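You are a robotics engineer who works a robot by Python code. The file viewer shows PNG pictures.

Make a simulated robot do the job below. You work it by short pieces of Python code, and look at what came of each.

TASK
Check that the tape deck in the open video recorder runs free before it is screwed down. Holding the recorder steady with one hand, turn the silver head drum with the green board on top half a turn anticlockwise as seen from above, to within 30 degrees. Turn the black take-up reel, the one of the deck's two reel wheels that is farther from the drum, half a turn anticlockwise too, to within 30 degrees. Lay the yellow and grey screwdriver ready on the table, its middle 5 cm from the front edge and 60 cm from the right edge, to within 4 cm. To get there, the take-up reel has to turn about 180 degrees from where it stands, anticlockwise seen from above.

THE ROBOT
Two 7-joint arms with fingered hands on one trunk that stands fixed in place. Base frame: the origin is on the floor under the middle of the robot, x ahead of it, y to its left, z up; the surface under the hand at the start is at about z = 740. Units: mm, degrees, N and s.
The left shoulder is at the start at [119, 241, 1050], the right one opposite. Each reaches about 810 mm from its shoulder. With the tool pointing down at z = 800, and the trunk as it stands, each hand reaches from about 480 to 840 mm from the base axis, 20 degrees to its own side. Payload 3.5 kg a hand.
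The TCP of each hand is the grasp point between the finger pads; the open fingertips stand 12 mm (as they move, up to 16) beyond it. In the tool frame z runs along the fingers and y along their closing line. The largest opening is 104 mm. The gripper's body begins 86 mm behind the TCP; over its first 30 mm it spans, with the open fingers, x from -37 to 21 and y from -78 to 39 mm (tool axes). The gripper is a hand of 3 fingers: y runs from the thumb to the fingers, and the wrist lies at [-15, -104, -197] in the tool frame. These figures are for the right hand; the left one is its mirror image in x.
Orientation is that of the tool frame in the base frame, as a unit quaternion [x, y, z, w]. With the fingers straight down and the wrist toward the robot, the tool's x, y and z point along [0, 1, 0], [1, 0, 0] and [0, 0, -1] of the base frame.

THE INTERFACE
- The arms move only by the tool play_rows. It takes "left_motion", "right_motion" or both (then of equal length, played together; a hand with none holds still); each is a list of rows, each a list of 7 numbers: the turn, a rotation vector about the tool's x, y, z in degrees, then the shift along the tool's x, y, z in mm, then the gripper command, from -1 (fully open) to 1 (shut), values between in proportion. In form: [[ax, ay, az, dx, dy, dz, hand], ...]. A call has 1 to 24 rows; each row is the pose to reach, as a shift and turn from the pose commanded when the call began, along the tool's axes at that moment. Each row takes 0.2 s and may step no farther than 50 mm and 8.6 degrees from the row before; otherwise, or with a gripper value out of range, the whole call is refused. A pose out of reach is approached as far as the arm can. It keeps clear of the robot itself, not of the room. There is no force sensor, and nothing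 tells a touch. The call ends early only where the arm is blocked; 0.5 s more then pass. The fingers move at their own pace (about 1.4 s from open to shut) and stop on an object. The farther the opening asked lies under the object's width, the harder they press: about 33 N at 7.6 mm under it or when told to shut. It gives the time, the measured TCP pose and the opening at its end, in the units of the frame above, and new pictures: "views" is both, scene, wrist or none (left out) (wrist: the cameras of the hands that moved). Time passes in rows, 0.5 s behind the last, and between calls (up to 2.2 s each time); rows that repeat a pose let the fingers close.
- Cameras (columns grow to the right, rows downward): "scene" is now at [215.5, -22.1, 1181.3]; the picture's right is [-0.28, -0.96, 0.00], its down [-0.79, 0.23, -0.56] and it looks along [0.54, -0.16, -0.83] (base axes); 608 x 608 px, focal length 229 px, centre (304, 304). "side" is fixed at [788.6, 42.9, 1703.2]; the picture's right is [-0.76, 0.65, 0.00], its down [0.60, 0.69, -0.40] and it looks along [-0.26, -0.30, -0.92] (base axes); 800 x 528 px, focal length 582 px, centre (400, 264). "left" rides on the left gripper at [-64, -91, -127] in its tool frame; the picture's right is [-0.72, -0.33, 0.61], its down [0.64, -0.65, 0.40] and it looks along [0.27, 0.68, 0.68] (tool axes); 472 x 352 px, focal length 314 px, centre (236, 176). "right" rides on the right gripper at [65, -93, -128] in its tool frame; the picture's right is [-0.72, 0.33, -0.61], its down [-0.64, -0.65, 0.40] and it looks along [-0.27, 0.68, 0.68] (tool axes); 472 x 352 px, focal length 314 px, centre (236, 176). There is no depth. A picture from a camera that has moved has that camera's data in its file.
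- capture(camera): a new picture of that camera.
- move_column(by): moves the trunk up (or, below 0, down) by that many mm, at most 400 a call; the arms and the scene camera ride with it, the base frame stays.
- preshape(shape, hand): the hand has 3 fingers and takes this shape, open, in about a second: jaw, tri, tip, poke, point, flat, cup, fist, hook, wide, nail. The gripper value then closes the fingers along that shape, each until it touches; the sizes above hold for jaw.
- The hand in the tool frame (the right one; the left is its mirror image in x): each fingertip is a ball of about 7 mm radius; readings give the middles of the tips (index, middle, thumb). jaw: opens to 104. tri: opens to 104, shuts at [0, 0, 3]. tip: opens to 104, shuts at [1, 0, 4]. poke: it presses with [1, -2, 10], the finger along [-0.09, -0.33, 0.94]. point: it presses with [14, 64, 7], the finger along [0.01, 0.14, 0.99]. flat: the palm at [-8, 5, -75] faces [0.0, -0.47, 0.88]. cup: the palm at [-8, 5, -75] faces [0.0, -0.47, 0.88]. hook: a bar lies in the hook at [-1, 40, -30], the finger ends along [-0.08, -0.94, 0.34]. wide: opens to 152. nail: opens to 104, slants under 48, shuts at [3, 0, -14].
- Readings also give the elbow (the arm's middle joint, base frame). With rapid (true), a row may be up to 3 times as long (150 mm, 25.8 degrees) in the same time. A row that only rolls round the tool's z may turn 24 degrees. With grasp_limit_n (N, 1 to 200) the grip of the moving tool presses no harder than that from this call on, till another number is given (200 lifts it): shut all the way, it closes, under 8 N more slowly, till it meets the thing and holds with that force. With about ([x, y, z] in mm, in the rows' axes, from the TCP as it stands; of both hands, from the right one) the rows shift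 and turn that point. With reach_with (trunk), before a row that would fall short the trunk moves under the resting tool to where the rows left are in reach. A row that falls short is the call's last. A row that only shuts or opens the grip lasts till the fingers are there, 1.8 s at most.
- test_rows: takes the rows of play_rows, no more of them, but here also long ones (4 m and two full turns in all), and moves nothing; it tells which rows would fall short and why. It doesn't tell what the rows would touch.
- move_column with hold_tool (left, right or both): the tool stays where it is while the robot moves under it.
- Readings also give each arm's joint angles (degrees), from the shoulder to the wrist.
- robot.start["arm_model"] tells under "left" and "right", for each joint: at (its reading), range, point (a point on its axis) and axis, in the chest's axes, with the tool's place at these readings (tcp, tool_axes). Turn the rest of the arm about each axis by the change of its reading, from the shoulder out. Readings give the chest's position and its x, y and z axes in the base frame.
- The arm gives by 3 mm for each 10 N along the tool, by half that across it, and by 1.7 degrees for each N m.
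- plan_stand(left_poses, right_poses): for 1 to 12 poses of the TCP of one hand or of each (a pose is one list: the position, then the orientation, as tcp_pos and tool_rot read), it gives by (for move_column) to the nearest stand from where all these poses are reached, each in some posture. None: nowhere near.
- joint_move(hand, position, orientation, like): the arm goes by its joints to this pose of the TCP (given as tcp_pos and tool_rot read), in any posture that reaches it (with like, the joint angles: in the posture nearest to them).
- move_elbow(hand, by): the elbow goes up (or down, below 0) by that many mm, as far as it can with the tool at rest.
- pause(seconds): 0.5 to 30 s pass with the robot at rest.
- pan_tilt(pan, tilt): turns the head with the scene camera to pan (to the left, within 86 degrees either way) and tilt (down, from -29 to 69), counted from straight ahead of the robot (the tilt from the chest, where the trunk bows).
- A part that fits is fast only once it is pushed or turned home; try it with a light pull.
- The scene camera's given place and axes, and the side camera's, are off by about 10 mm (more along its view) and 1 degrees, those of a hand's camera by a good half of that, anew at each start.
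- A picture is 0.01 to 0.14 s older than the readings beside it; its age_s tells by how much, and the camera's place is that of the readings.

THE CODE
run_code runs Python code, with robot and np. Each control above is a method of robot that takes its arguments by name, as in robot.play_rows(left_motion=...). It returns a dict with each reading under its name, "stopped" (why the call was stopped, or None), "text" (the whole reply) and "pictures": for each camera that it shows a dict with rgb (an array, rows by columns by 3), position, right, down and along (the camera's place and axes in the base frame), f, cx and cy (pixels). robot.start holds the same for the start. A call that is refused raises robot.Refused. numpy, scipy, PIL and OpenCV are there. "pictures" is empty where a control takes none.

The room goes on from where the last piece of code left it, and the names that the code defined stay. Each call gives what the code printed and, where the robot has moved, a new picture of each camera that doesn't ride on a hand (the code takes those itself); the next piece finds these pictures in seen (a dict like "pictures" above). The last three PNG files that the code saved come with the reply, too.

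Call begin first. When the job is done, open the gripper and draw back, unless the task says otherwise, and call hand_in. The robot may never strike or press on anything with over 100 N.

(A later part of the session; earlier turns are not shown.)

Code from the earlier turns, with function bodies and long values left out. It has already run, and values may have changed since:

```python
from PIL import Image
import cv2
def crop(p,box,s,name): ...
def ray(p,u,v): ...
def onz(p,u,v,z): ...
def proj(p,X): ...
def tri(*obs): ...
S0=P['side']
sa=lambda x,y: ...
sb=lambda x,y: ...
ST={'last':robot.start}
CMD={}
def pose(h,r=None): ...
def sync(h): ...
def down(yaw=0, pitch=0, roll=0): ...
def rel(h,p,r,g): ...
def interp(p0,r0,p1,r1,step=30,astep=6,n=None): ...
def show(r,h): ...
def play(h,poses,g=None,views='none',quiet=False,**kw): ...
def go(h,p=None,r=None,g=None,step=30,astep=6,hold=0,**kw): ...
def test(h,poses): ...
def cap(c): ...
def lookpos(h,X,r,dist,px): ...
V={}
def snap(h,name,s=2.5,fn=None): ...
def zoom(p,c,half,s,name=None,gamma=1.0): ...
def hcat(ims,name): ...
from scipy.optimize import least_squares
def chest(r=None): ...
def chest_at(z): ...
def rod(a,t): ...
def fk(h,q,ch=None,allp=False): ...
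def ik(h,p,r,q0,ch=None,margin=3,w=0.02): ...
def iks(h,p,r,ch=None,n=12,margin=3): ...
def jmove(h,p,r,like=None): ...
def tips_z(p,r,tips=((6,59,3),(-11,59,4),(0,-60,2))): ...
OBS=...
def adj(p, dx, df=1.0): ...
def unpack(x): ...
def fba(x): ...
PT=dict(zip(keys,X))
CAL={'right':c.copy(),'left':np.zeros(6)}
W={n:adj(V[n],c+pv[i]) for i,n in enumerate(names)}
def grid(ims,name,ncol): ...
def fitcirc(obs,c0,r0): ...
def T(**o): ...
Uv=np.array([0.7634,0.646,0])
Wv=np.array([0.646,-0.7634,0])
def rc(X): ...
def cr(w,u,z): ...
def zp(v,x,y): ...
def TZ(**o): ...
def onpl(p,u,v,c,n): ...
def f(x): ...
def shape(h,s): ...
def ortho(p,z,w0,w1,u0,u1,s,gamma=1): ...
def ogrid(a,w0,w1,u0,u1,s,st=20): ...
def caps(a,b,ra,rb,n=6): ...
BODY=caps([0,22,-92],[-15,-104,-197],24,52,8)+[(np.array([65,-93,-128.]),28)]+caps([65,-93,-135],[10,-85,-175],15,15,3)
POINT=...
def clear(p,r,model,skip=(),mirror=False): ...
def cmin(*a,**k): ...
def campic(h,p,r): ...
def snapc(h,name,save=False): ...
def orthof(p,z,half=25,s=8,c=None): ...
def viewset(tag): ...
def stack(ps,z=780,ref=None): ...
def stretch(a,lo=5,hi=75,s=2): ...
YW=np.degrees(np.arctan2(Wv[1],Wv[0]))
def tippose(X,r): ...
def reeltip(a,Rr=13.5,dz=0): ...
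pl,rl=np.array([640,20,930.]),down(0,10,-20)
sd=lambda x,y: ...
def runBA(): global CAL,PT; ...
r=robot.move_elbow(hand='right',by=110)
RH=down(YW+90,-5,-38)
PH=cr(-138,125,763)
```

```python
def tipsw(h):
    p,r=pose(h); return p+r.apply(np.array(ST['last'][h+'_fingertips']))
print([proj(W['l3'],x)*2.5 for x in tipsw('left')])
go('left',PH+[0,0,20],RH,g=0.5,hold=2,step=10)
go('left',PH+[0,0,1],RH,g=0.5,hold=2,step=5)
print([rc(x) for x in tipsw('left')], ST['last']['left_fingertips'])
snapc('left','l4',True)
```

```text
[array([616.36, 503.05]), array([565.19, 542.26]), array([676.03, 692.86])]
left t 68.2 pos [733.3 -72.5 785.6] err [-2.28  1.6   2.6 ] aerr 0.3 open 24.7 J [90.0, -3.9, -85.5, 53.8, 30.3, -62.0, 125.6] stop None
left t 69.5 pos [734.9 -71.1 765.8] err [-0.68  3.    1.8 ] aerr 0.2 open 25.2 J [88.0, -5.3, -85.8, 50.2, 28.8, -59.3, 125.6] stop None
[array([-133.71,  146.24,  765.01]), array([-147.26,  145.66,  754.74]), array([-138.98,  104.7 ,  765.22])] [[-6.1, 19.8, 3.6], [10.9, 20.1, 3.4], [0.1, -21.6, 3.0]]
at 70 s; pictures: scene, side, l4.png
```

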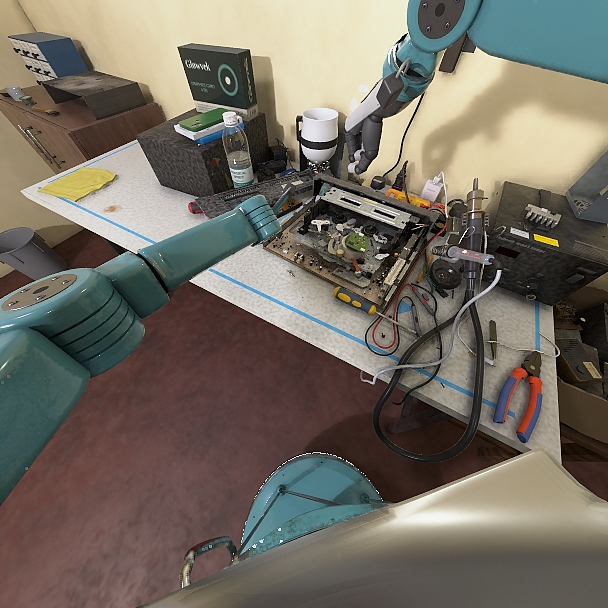

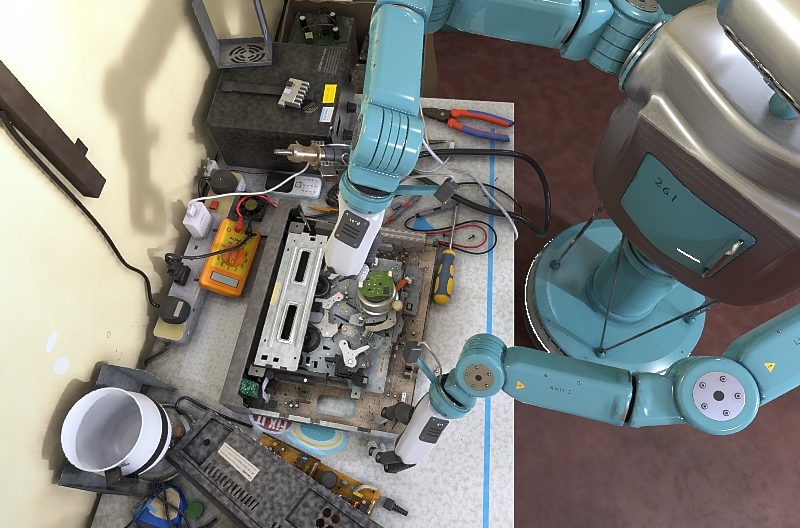

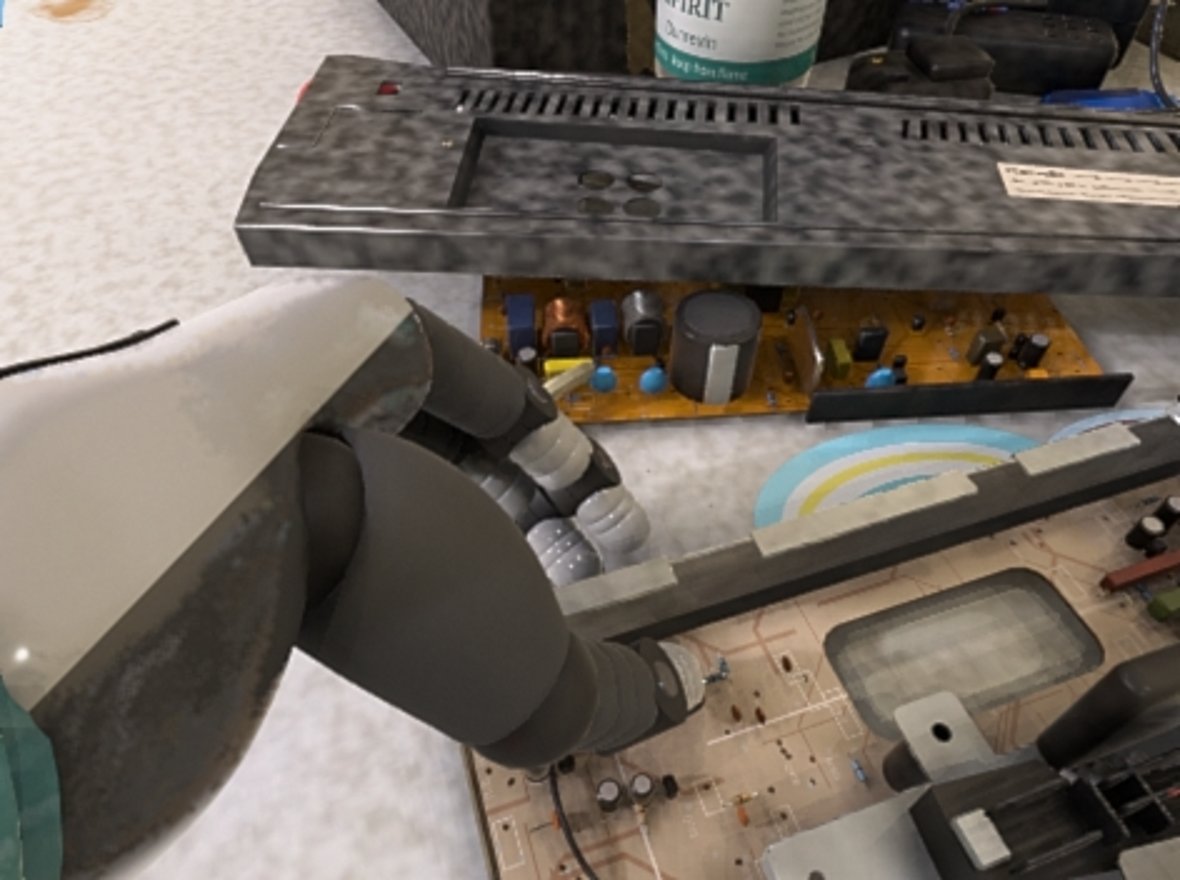

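```python
go('left',PH+[0,0,-2],RH,g=0.5,hold=1,step=5)
play('left',[CMD['left']]*4,g=[0.65,0.8,1,1],grasp_limit_n=12)
play('left',[CMD['left']]*3,g=1)
print([rc(x) for x in tipsw('left')], ST['last']['left_fingertips'])
snapc('left','l5',True)
```

```text
left t 70.0 pos [734.5 -71.7 761.4] err [-1.08  2.4   0.4 ] aerr 0.2 open 25.2 J [87.7, -5.5, -85.9, 49.8, 28.6, -58.9, 125.7] stop None
left t 73.0 pos [735.3 -71.4 762.6] err [-0.28  2.7   1.6 ] aerr 0.3 open 3.9 J [87.7, -5.5, -85.9, 49.6, 28.5, -58.8, 125.7] stop None
left t 73.7 pos [735.3 -71.3 762.8] err [-0.28  2.8   1.8 ] aerr 0.3 open 2.5 J [87.7, -5.5, -85.9, 49.6, 28.5, -58.9, 125.7] stop None
[array([-134.12,  134.59,  762.5 ]), array([-146.36,  133.94,  751.86]), array([-138.47,  124.08,  761.42])] [[-5.1, 8.0, 3.5], [11.1, 8.2, 4.4], [-0.5, -2.4, 2.4]]
at 74 s; pictures: scene, side, l5.png
```

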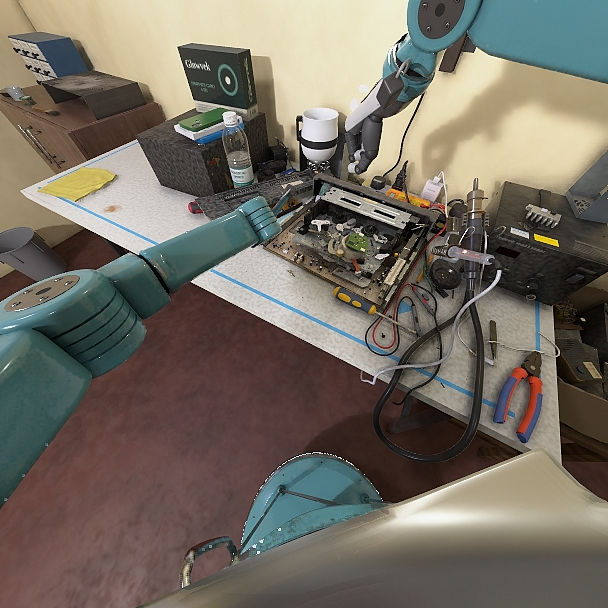

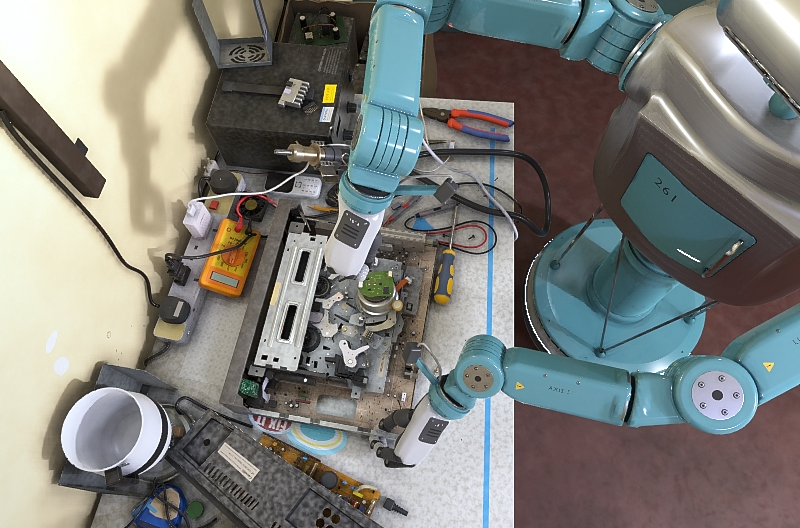

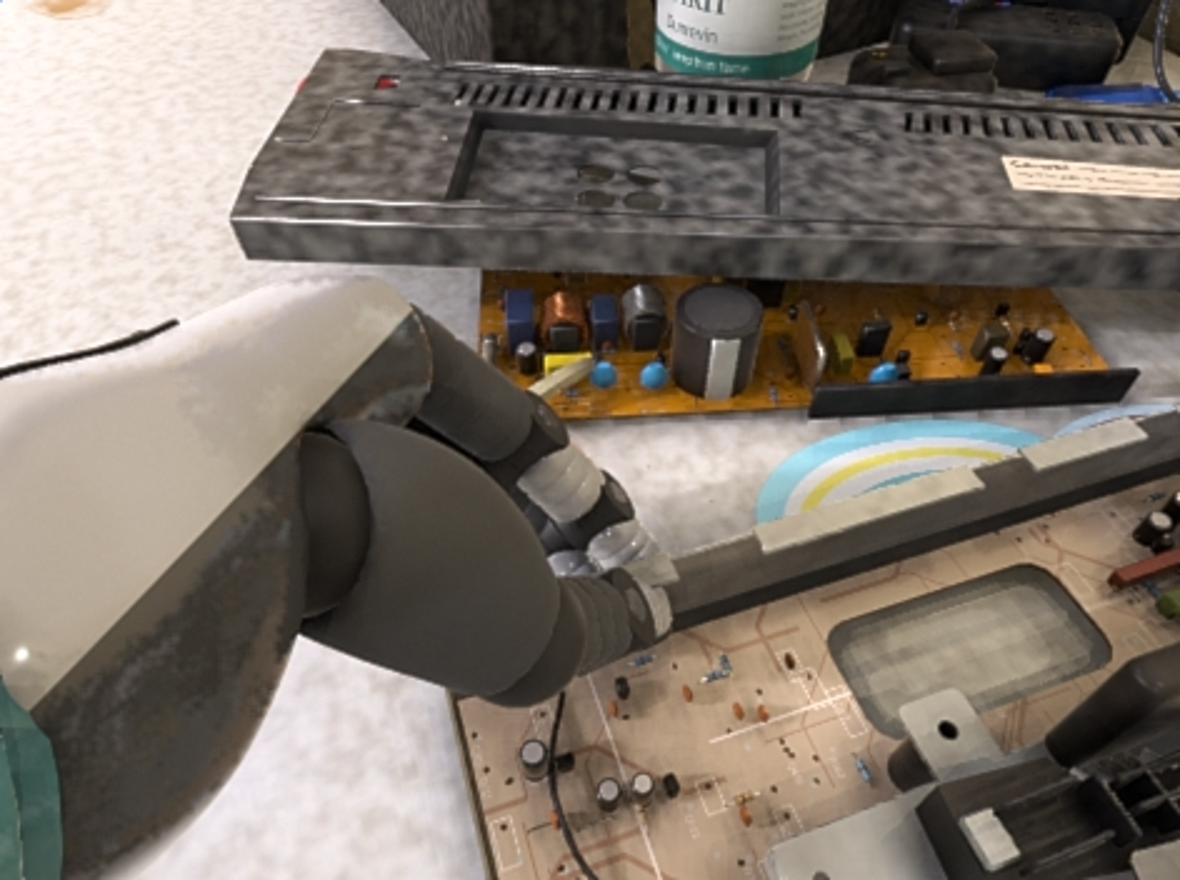

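```python
r=robot.pause(seconds=1); ST['last']=r; print(r['left_fingertips'],r['left_opening'],r['left_tcp_pos'])
p=snapc('left','l6')
im,o=zoom(p,(245,232),50,9,gamma=0.7); a=np.array(im)
for x in tipsw('left'):
    uv=(proj(p,x)-o)*9; d=np.linalg.norm(x-p['position']); cv2.circle(a,tuple(uv.astype(int).tolist()),int(7*314/d*9),(255,0,0),1)
im2,_=zoom(W['l4'],(245,232),50,9,gamma=0.7)
hcat([Image.fromarray(a),im2],'a.png')
s=cap('side'); hcat([zoom(s,(392,435),40,10)[0],zoom(S0,(392,435),40,10)[0]],'b.png')
```

```text
[[-5.1, 8.0, 3.5], [11.1, 8.2, 4.4], [-0.5, -2.4, 2.4]] 2.5 [735.3, -71.3, 762.7]
at 75 s; pictures: scene, side, a.png, b.png
```

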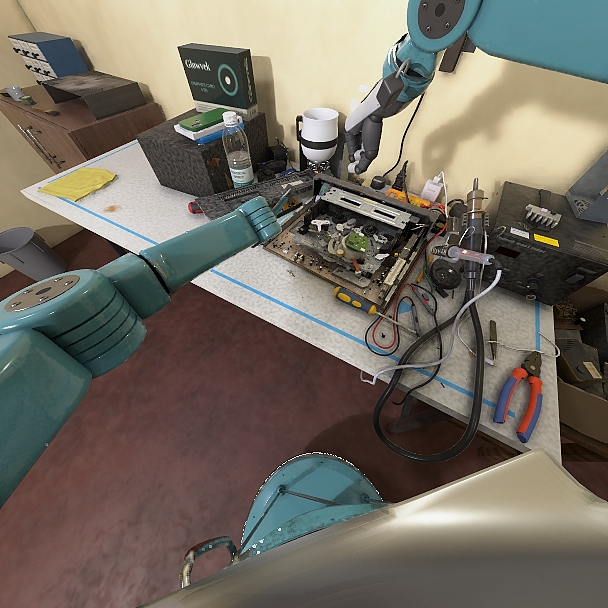

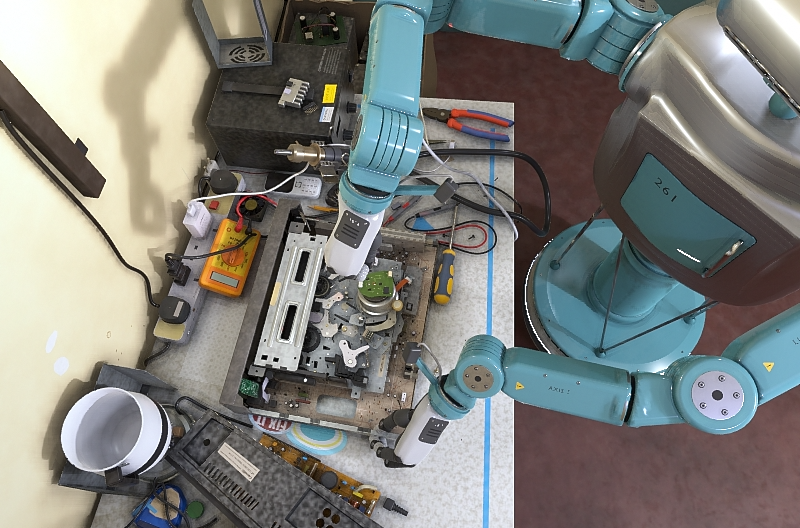

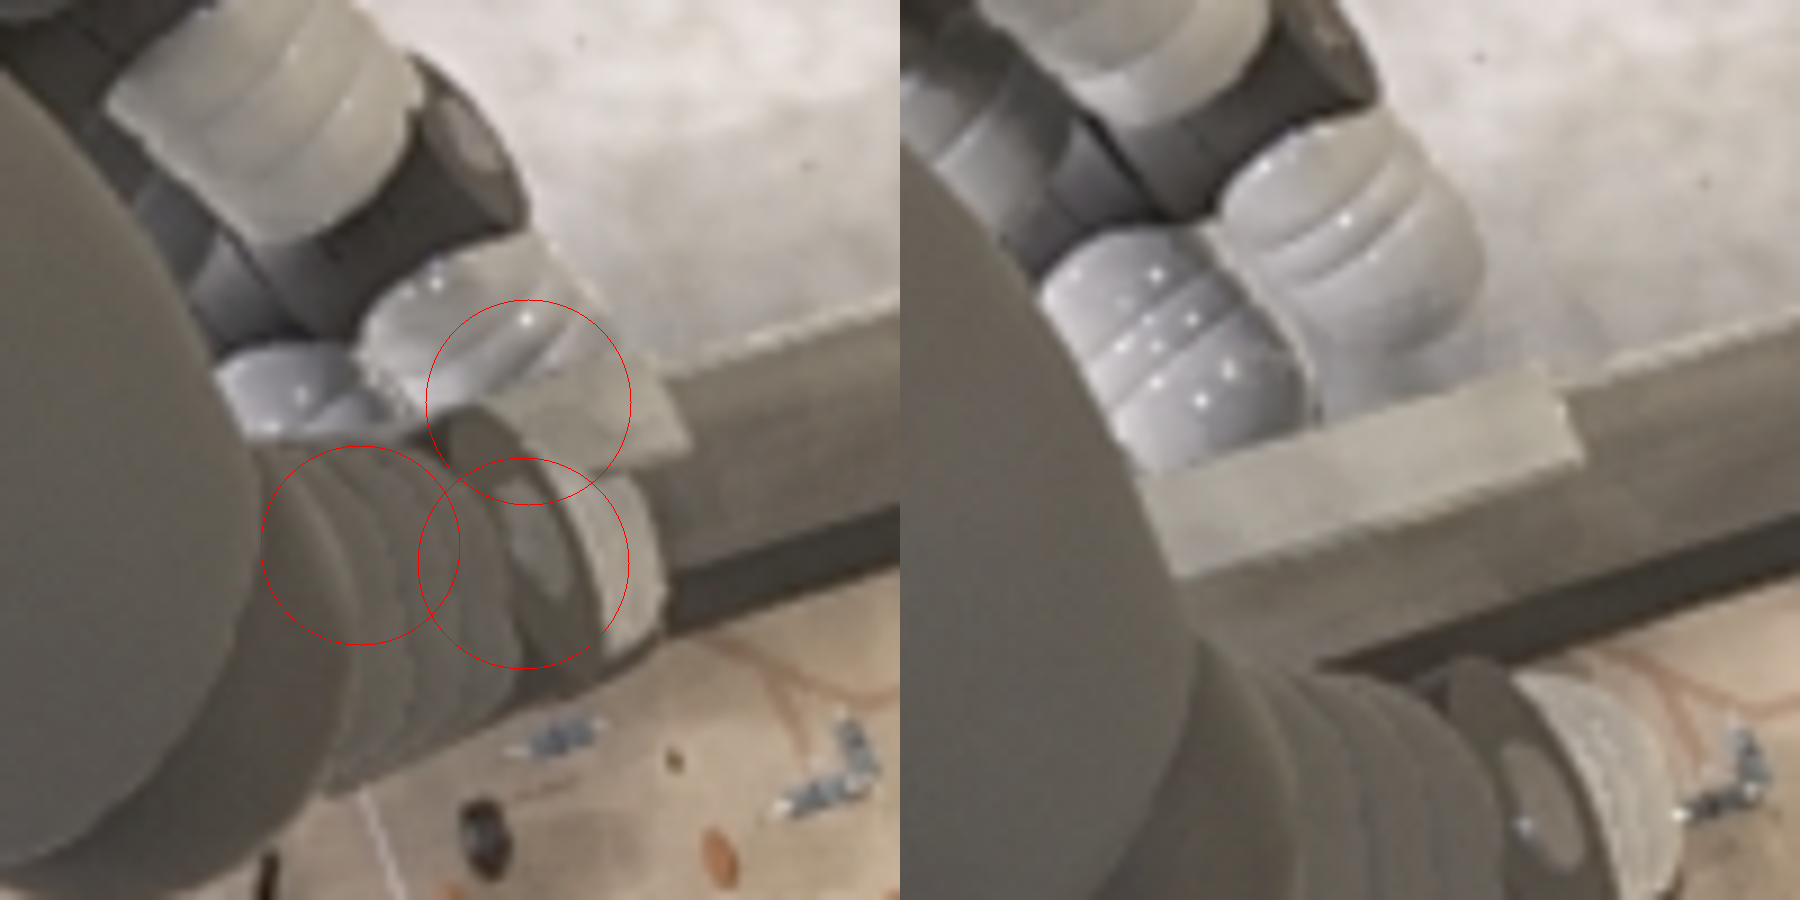

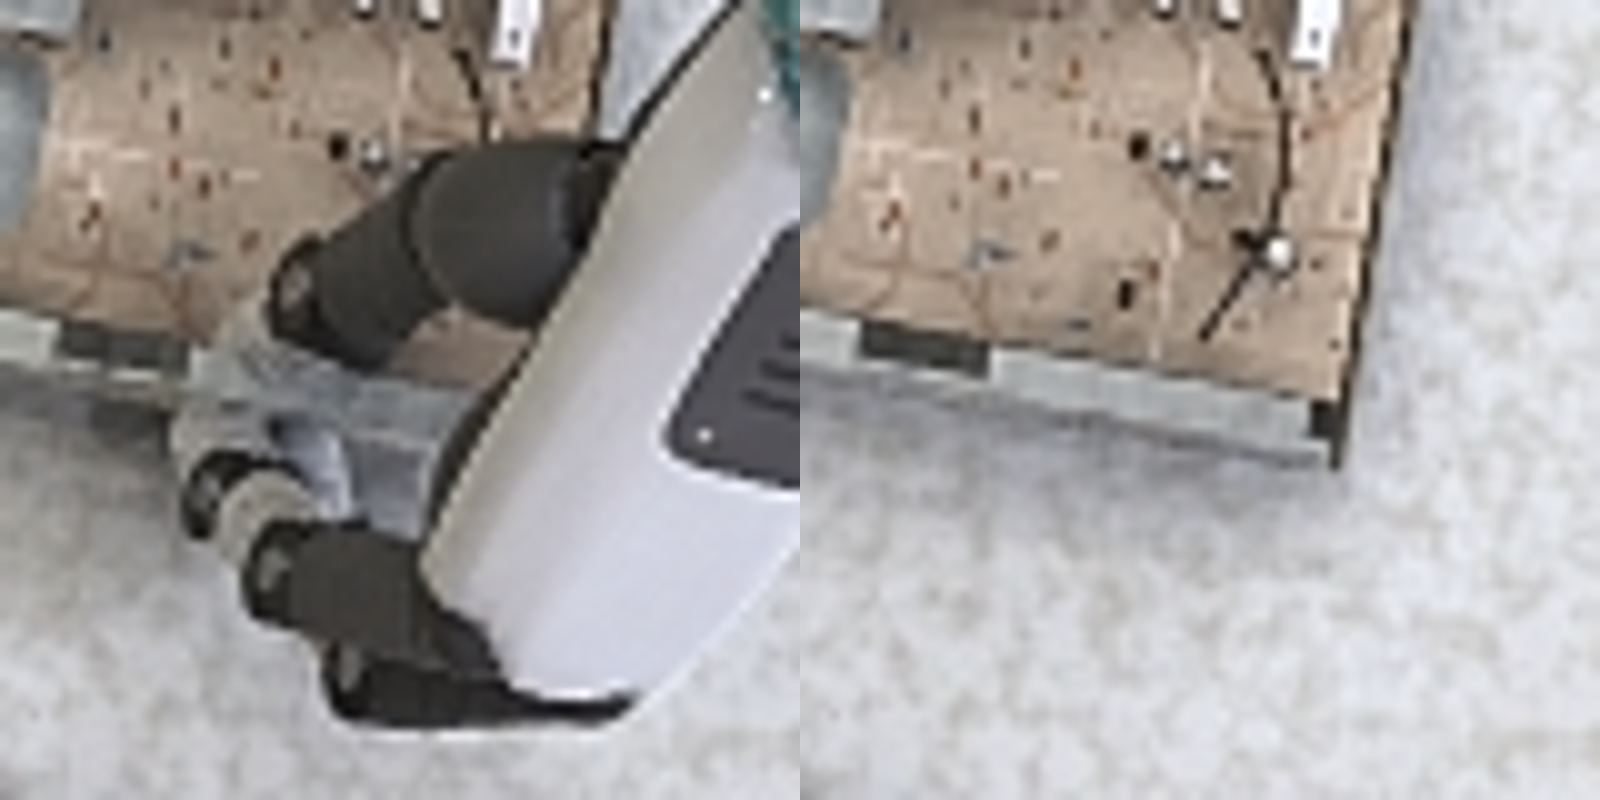

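```python
shape('right','jaw')
play('right',[CMD['right']]*4,g=1,grasp_limit_n=12)
play('right',[CMD['right']]*3,g=1)
print(ST['last']['text'])
play('right',[CMD['right']]*2,g=-1,grasp_limit_n=200)
shape('right','point')
```

```text
jaw [[5.9, 54.1, 3.9], [-10.3, 55.2, 5.7], [2.1, -55.6, 3.6]] 96.2
right t 81.9 pos [ 620.8 -250.3  950.1] err [ 0.8 -0.3  0.1] aerr 0.1 open 20.8 J [126.2, 45.5, -98.6, 91.9, 84.7, -74.7, 23.7] stop None
right t 82.9 pos [ 620.8 -250.3  950.1] err [ 0.8 -0.3  0.1] aerr 0.1 open 20.8 J [126.2, 45.5, -98.6, 91.9, 84.7, -74.7, 23.7] stop None
t: 82.9
left_tcp_pos: [735.8, -71.0, 762.8]
left_tool_rot: [0.385, 0.863, -0.173, 0.278]
left_opening: 2.5
left_shape: jaw
left_fingertips: [[-6.1, 6.6, 3.1], [11.3, 8.7, 3.8], [-0.2, -4.0, 2.9]]
left_joint angles: [87.7, -5.5, -85.9, 49.6, 28.5, -58.8, 125.7]
left_elbow: [401.1, 179.8, 962.3]
right_tcp_pos: [620.8, -250.3, 950.1]
right_tool_rot: [0.563, 0.817, -0.122, 0.021]
right_opening: 20.8
right_shape: jaw
right_fingertips: [[4.6, 45.9, 6.7], [-11.6, -0.4, 2.1], [2.2, 8.5, -1.9]]
right_joint angles: [126.2, 45.5, -98.6, 91.9, 84.7, -74.7, 23.7]
right_elbow: [335.3, -434.0, 1127.7]
right joints allow a turn about the tool's z of: [130.0, -80.0]
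trunk travel left (down, up): [-152.0, 602.0]
chest position: [98.7, -0.3, 1057.8]
chest axes: [[0.9612, 0.0, -0.2757], [0.0, 1.0, -0.0001], [0.2757, 0.0001, 0.9612]]
head pan, tilt: [-16.2, 55.7]
right t 88.7 pos [ 620.8 -250.3  950.1] err [ 0.8 -0.3  0.1] aerr 0.1 open 97.3 J [126.2, 45.5, -98.6, 91.9, 84.7, -74.7, 23.7] stop None
point [[13.9, 63.9, -0.3], [-9.8, -6.7, -54.9], [18.5, 33.7, -28.0]] 0.0
at 91 s; pictures: scene, side
```

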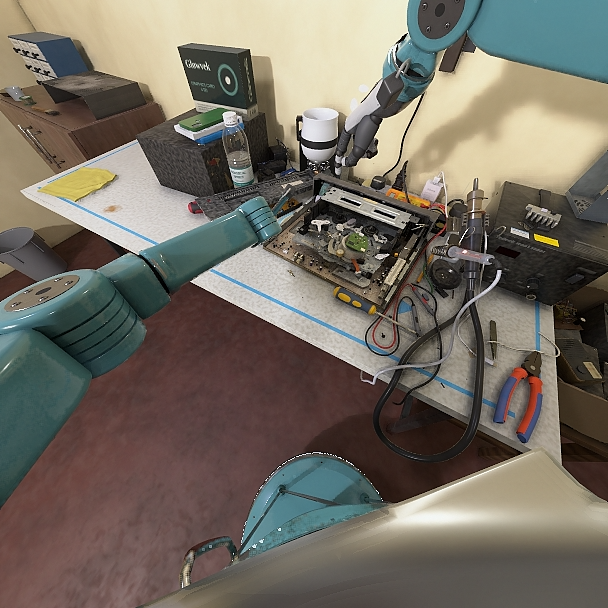

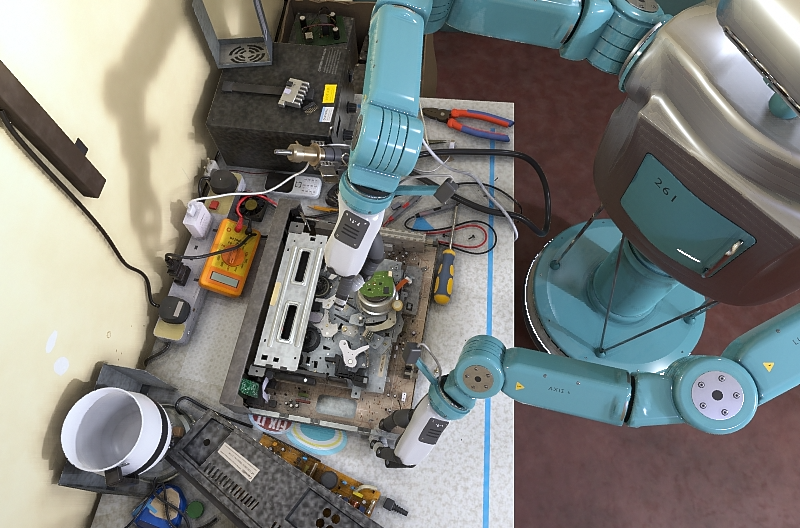

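```python
ims=[]
for du in (3,-3,0):
    go('left',PH+[0,0,-2]+Uv*du,RH,hold=2,quiet=True)
    print(du,rc(pose('left')[0]),ST['last']['left_fingertips'],ST['last']['left_opening'])
    p=snapc('left',f'lt{du}'); ims.append(zoom(p,(255,232),50,6,gamma=0.7)[0])
    print('  tab hole seen vs model',proj(p,PT['thole']))
hcat(ims,'a.png')
```

```text
3 [-139.38  128.04  762.  ] [[-5.5, 5.4, 2.1], [11.0, 7.8, 2.9], [1.0, -5.1, 1.6]] 3.9
  tab hole seen vs model [378.96 296.63]
-3 [-141.08  125.41  761.3 ] [[-5.0, 6.7, 2.1], [11.0, 7.8, 2.9], [1.0, -5.1, 1.6]] 3.9
  tab hole seen vs model [373.81 291.45]
0 [-140.82  125.72  761.4 ] [[-4.9, 5.7, 2.4], [11.0, 7.8, 2.9], [1.0, -5.1, 1.6]] 4.0
  tab hole seen vs model [379.56 292.17]
at 93 s; pictures: scene, side, a.png
```

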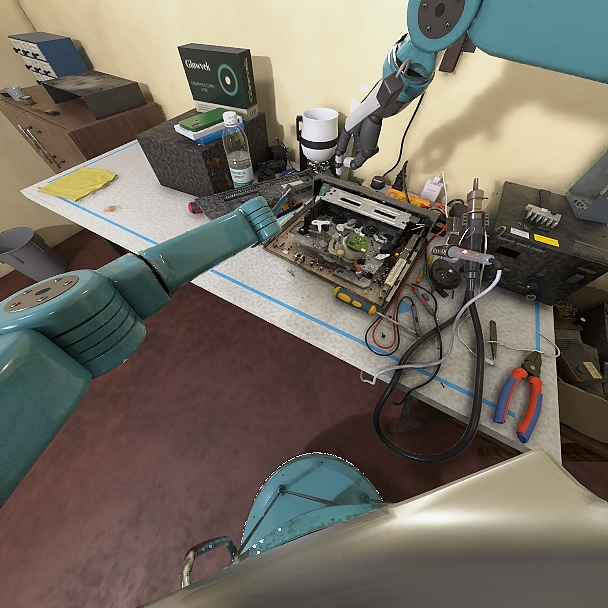

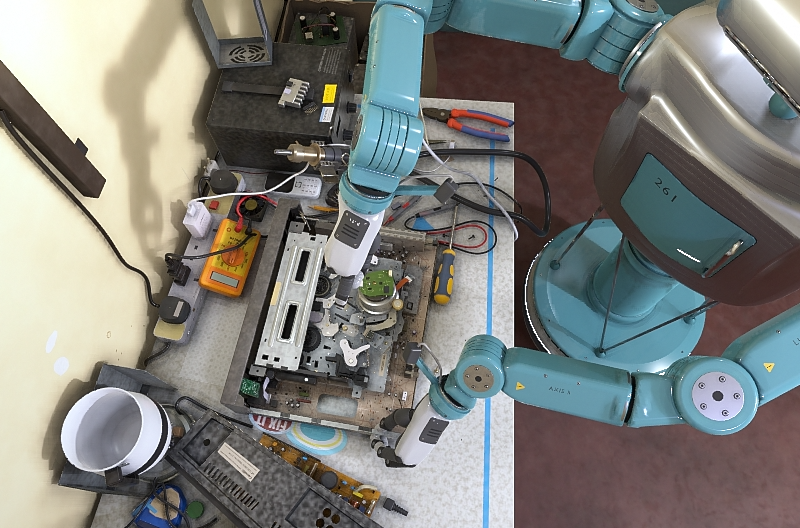

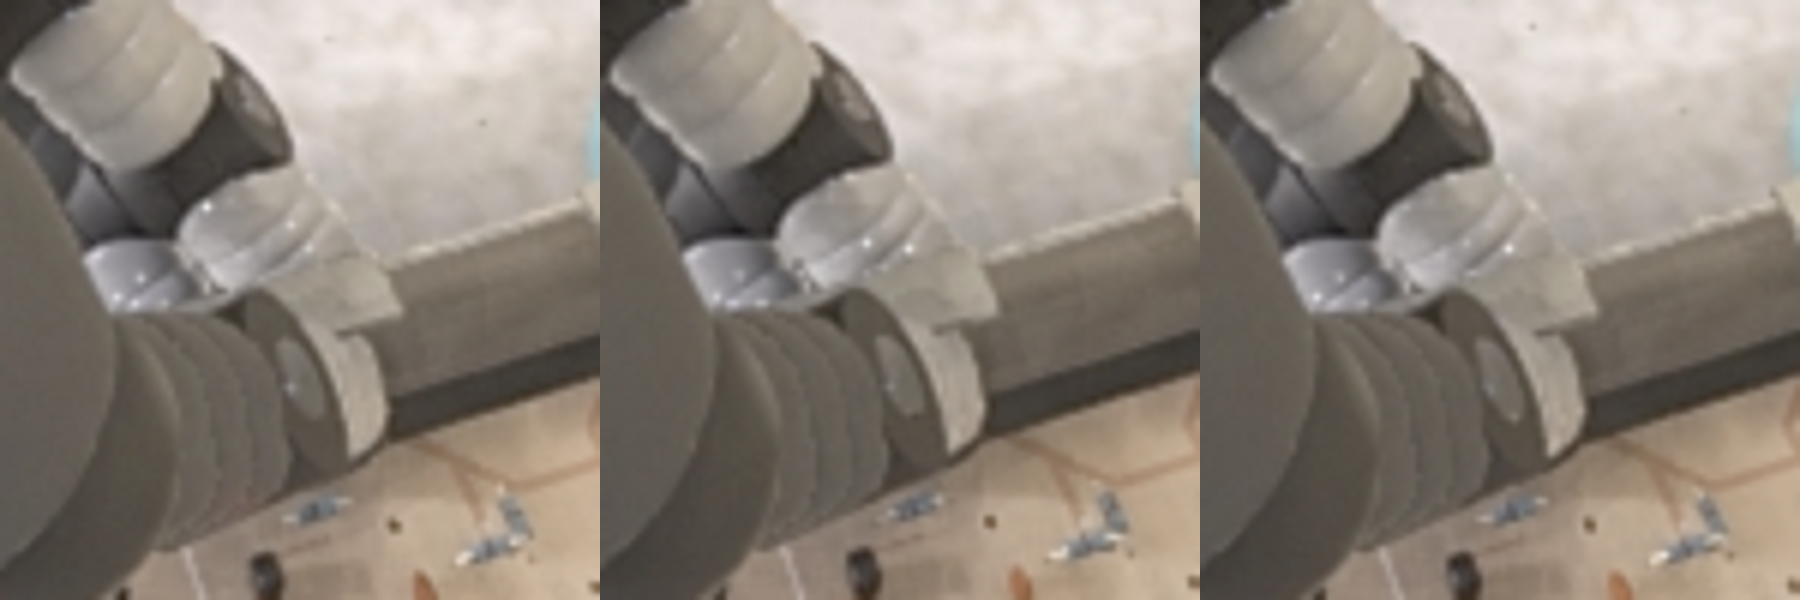

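```python
RD=down(15,-12,-10)
DC=np.array([592.9,-246.5,814.6])
p=tippose(DC+[10,-25,75],RD); print(p,cmin(p,RD,BODY+POINT))
print(test('right',[(p,RD),(tippose(DC+[20,0,7],RD),RD),(tippose(DC+[-20,0,7],RD),RD)]))
go('right',p,RD,hold=2); print(ST['last']['right_elbow'],ST['last']['right_fingertips'],ST['last']['chest position'])
p=snapc('right','d0')
def overlay(p,pts,s=2.5,name='a.png'):
    a=np.array(Image.fromarray(p['rgb']).resize((int(p['rgb'].shape[1]*s),int(p['rgb'].shape[0]*s)),Image.BICUBIC))
    for x in pts:
        cv2.circle(a,tuple(np.round(proj(p,x)*s).astype(int).tolist()),4,(255,0,0),1)
    Image.fromarray(a).save(name)
overlay(p,list(PT.values())+list(tipsw('right')))
```

```text
[ 544.96 -301.84  904.39] (59.6, 'drum')
every row is in reach
right fingertips at the last pose, as now bent (base frame): [[570.0, -249.0, 821.0], [520.0, -276.0, 895.0], [542.0, -247.0, 853.0]]
right t 94.1 pos [ 543.6 -300.7  903.3] err [-1.36  1.14 -1.09] aerr 0.2 open 95.9 J [125.7, 61.7, -101.8, 112.2, 79.3, -76.0, 32.8] stop None
[276.8, -494.4, 1104.5] [[14.3, 62.7, -0.1], [-9.7, -7.3, -56.5], [18.5, 30.4, -27.4]] [98.6, -0.2, 1057.9]
at 94 s; pictures: scene, side, a.png
```

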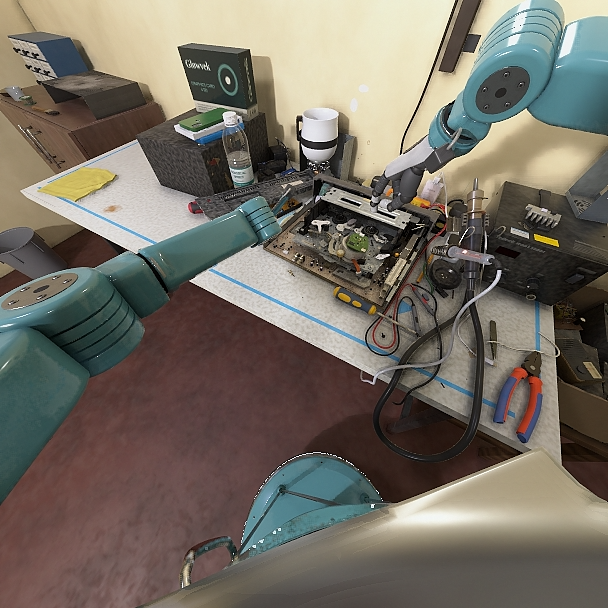

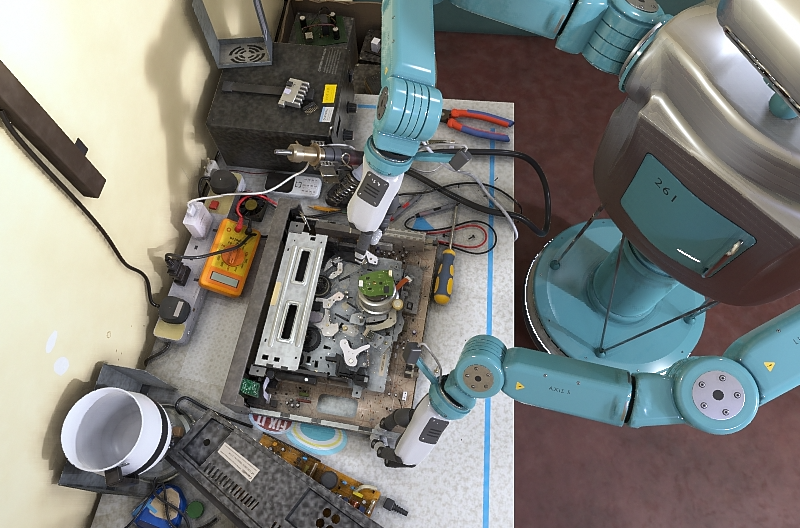

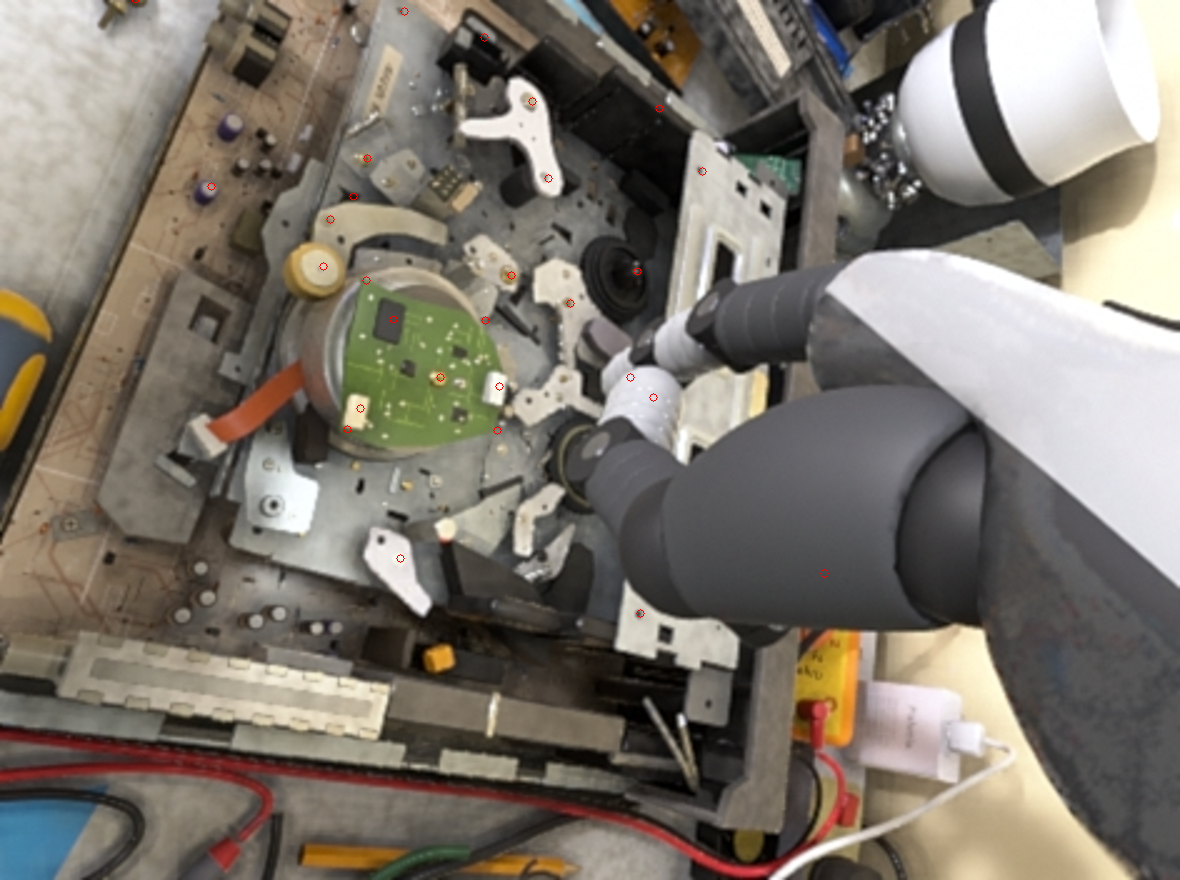

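```python
TIP=np.array([14.1,63.5,-0.3])
DN=np.array([-0.05,-0.15,0.987]);DN/=np.linalg.norm(DN)
e1=np.array([1,0,0])-DN*DN[0];e1/=np.linalg.norm(e1);e2=np.cross(DN,e1)
def dtip(a,h=0,Rr=19): return DC+Rr*(np.cos(np.radians(a))*e1+np.sin(np.radians(a))*e2)+DN*(7+h)
def tipnow():
    p,r=pose('right'); return p+r.apply(TIP)
A0=-140
go('right',tippose(dtip(A0,30),RD),RD,step=20)
go('right',tippose(dtip(A0,8),RD),RD,step=8,hold=1)
for h in (5,3,2,1,0,-1,-2):
    go('right',tippose(dtip(A0,h),RD),RD,quiet=True)
    print(h,tipnow()-dtip(A0,h),ST['last']['right_fingertips'][0])
p=snapc('right','d1'); overlay(p,[dtip(A0,-7),PT['drumC']])
```

```text
right t 95.2 pos [ 519.6 -294.3  864.9] err [-0.96 -0.86  1.01] aerr 0.2 open 95.9 J [121.5, 64.4, -103.4, 119.6, 73.2, -73.6, 38.9] stop None
right t 96.3 pos [ 521.5 -291.1  843.2] err [-0.16 -0.96  1.04] aerr 0.3 open 95.9 J [122.0, 63.6, -107.3, 119.7, 71.1, -70.8, 40.9] stop None
5 [-0.53  0.43  0.1 ] [14.3, 62.7, -0.1]
3 [1.   0.45 0.14] [14.3, 62.7, -0.1]
2 [ 1.15 -0.4   1.03] [14.3, 62.7, -0.1]
1 [-0.6   0.05  1.81] [14.3, 62.7, -0.1]
0 [-0.51  0.03  2.87] [14.3, 62.7, -0.1]
-1 [1.04 1.19 2.69] [12.6, 60.6, 1.0]
-2 [0.75 0.59 3.71] [13.7, 61.9, 0.7]
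at 100 s; pictures: scene, side, a.png
```

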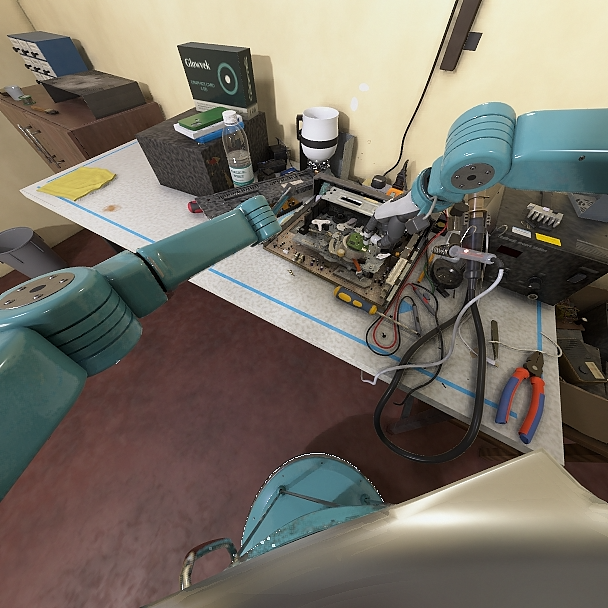

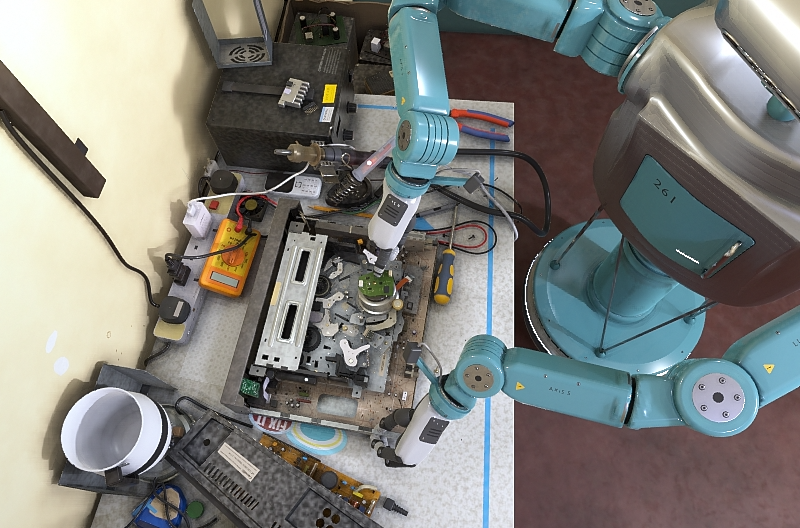

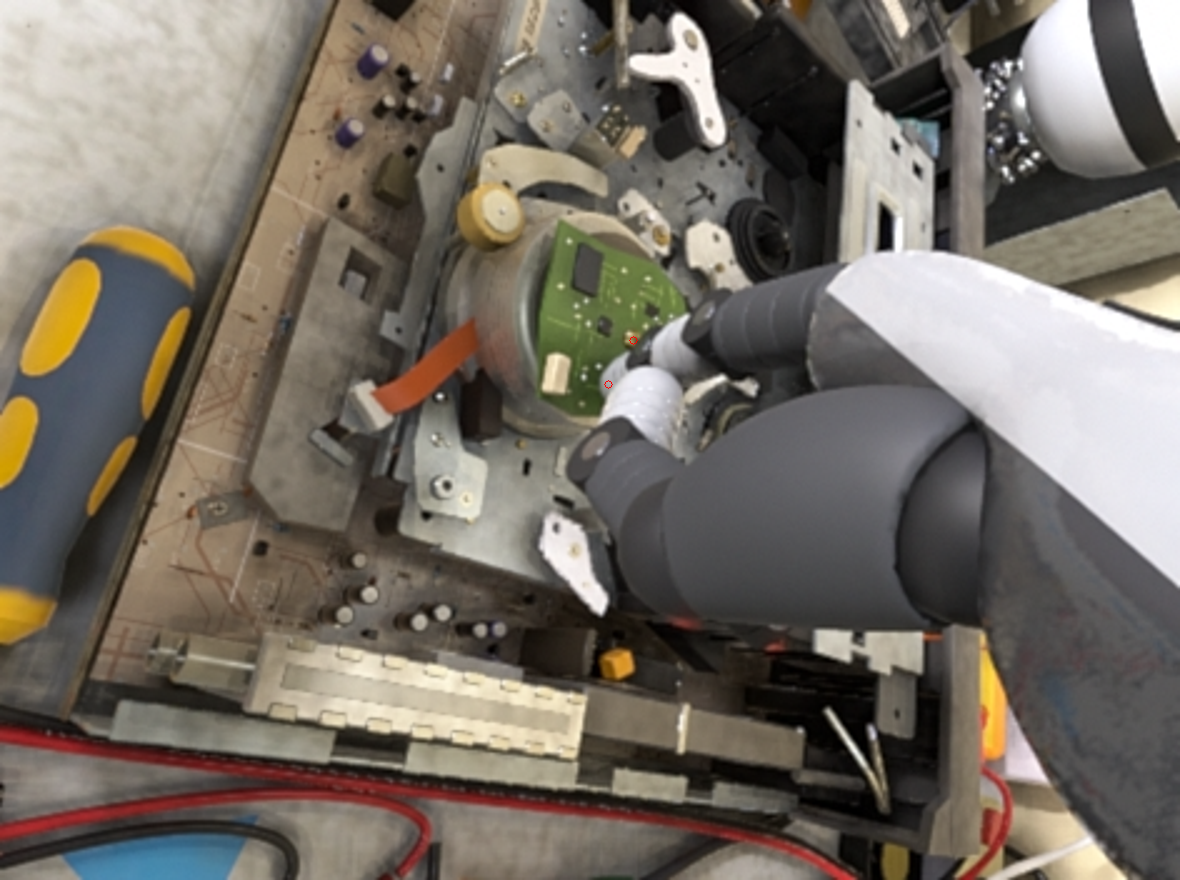

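```python
def darc(a0,a1,h,st=5,Rr=19):
    n=int(np.ceil(abs(a1-a0)/st))
    r=play('right',[(tippose(dtip(a,h,Rr),RD),RD) for a in np.linspace(a0,a1,n+1)[1:]],quiet=True)
    print(a1,'err',tipnow()-dtip(a1,h,Rr),r['right_fingertips'][0],'left',r['left_tcp_pos'],r['left_opening'])
def boardimg(p,s=5,half=42):
    xx,yy=np.meshgrid(np.arange(half,-half,-1/s),np.arange(half,-half,-1/s),indexing='ij')
    X=DC+xx[...,None]*e1+yy[...,None]*e2-p['position']
    d=X@p['along']; mx=p['cx']+p['f']*(X@p['right'])/d-0.5; my=p['cy']+p['f']*(X@p['down'])/d-0.5
    return cv2.remap(p['rgb'],mx.astype(np.float32),my.astype(np.float32),cv2.INTER_CUBIC)
go('right',tippose(dtip(A0,-0.5),RD),RD,quiet=True)
darc(A0,A0+30,-0.5)
p=snapc('right','d2'); overlay(p,[])
hcat([Image.fromarray(boardimg(W[k])) for k in ('d0','d1','d2')],'b.png')
```

```text
-110 err [ 1.45 -1.17  2.11] [13.4, 63.5, 0.2] left [734.1, -71.5, 761.5] 4.0
at 102 s; pictures: scene, side, a.png, b.png
```

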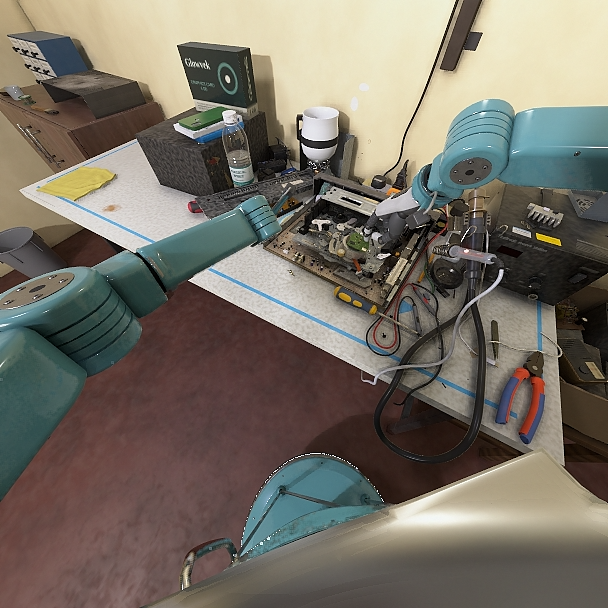

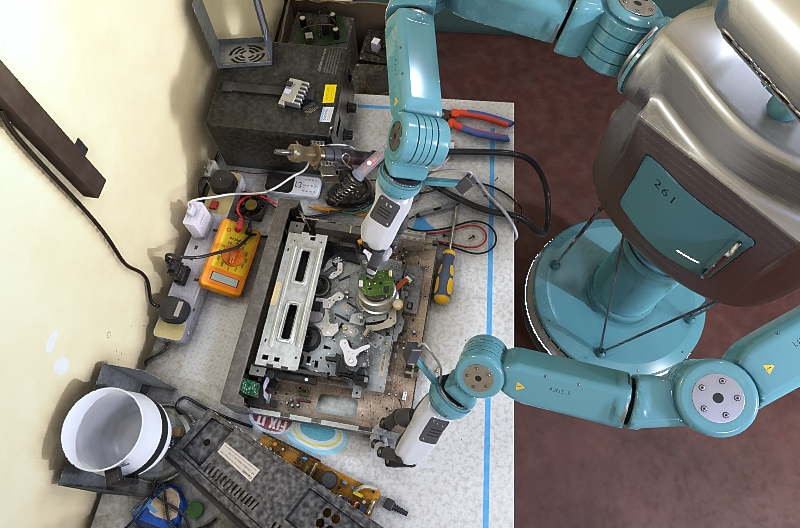

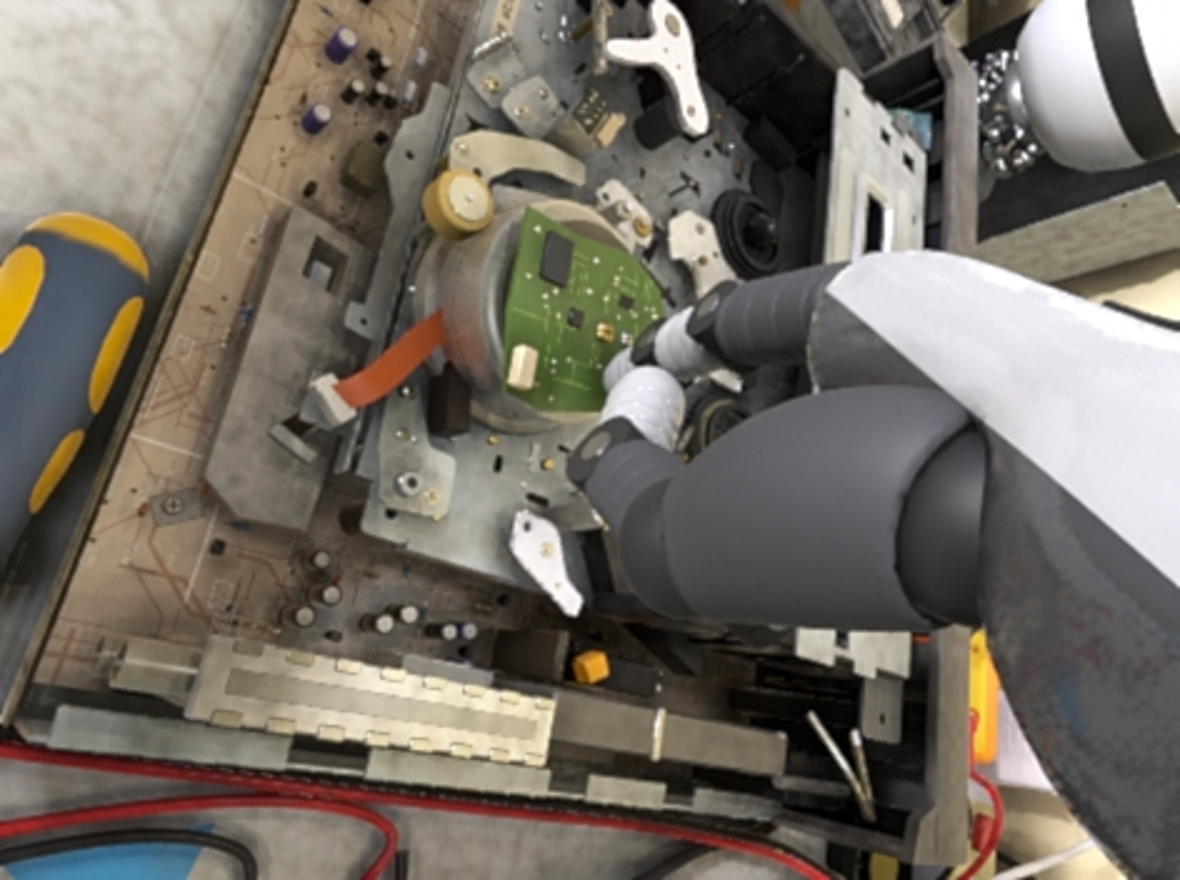

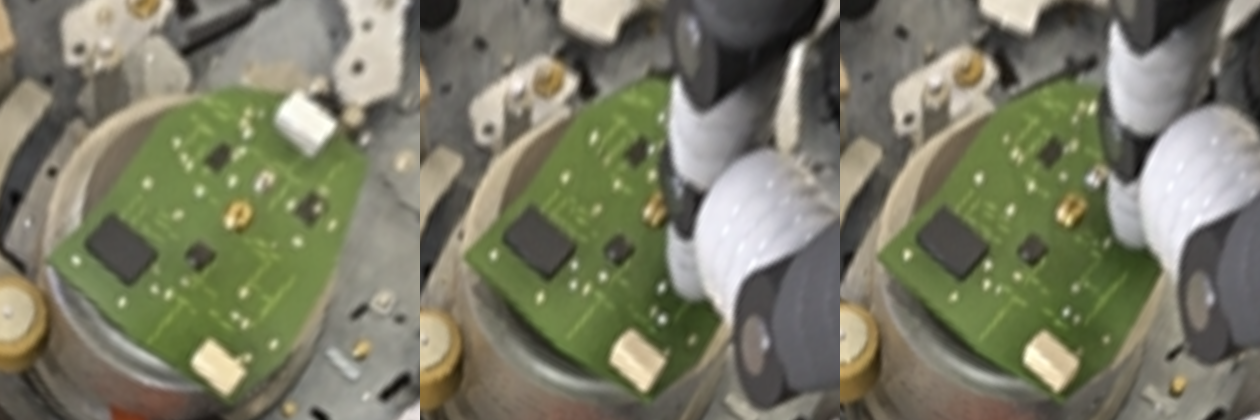

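```python
def hnow(): return (tipnow()-DC)@DN-7
a=A0+15
go('right',tippose(dtip(A0+30,9),RD),RD,quiet=True)
go('right',tippose(dtip(a,9),RD),RD,quiet=True)
for h in (7,5,3,1,-1,-2.5,-4):
    go('right',tippose(dtip(a,h),RD),RD,quiet=True,hold=1)
    print(h,round(hnow(),2),tipnow()-dtip(a,h),ST['last']['right_fingertips'][0],(RD.inv()*pose('right')[1]).as_rotvec(degrees=True))
    snapc('right',f'dp{h}')
hcat([zoom(W[f'dp{h}'],(245,145),35,7)[0] for h in (5,1,-4)],'a.png')
```

```text
7 6.45 [ 0.4   0.94 -0.39] [13.0, 63.4, -0.1] [ 0.14  0.08 -0.04]
5 5.78 [ 0.7  -0.26  0.78] [13.0, 63.4, -0.1] [ 0.14  0.08 -0.04]
3 4.79 [0.1  0.94 1.96] [13.0, 63.4, -0.1] [ 0.14  0.08 -0.04]
1 1.61 [-0.02  1.32  0.82] [13.0, 63.4, -0.1] [ 0.23  0.02 -0.04]
-1 1.84 [-0.52  0.44  2.91] [13.0, 63.4, -0.1] [-0.29  0.27 -0.02]
-2.5 1.77 [-0.01  0.34  4.38] [14.3, 62.0, 0.0] [-0.45  0.26  0.08]
-4 1.93 [-0.2   0.08  6.01] [13.3, 62.0, 0.4] [-0.85  0.28  0.11]
at 108 s; pictures: scene, side, a.png
```

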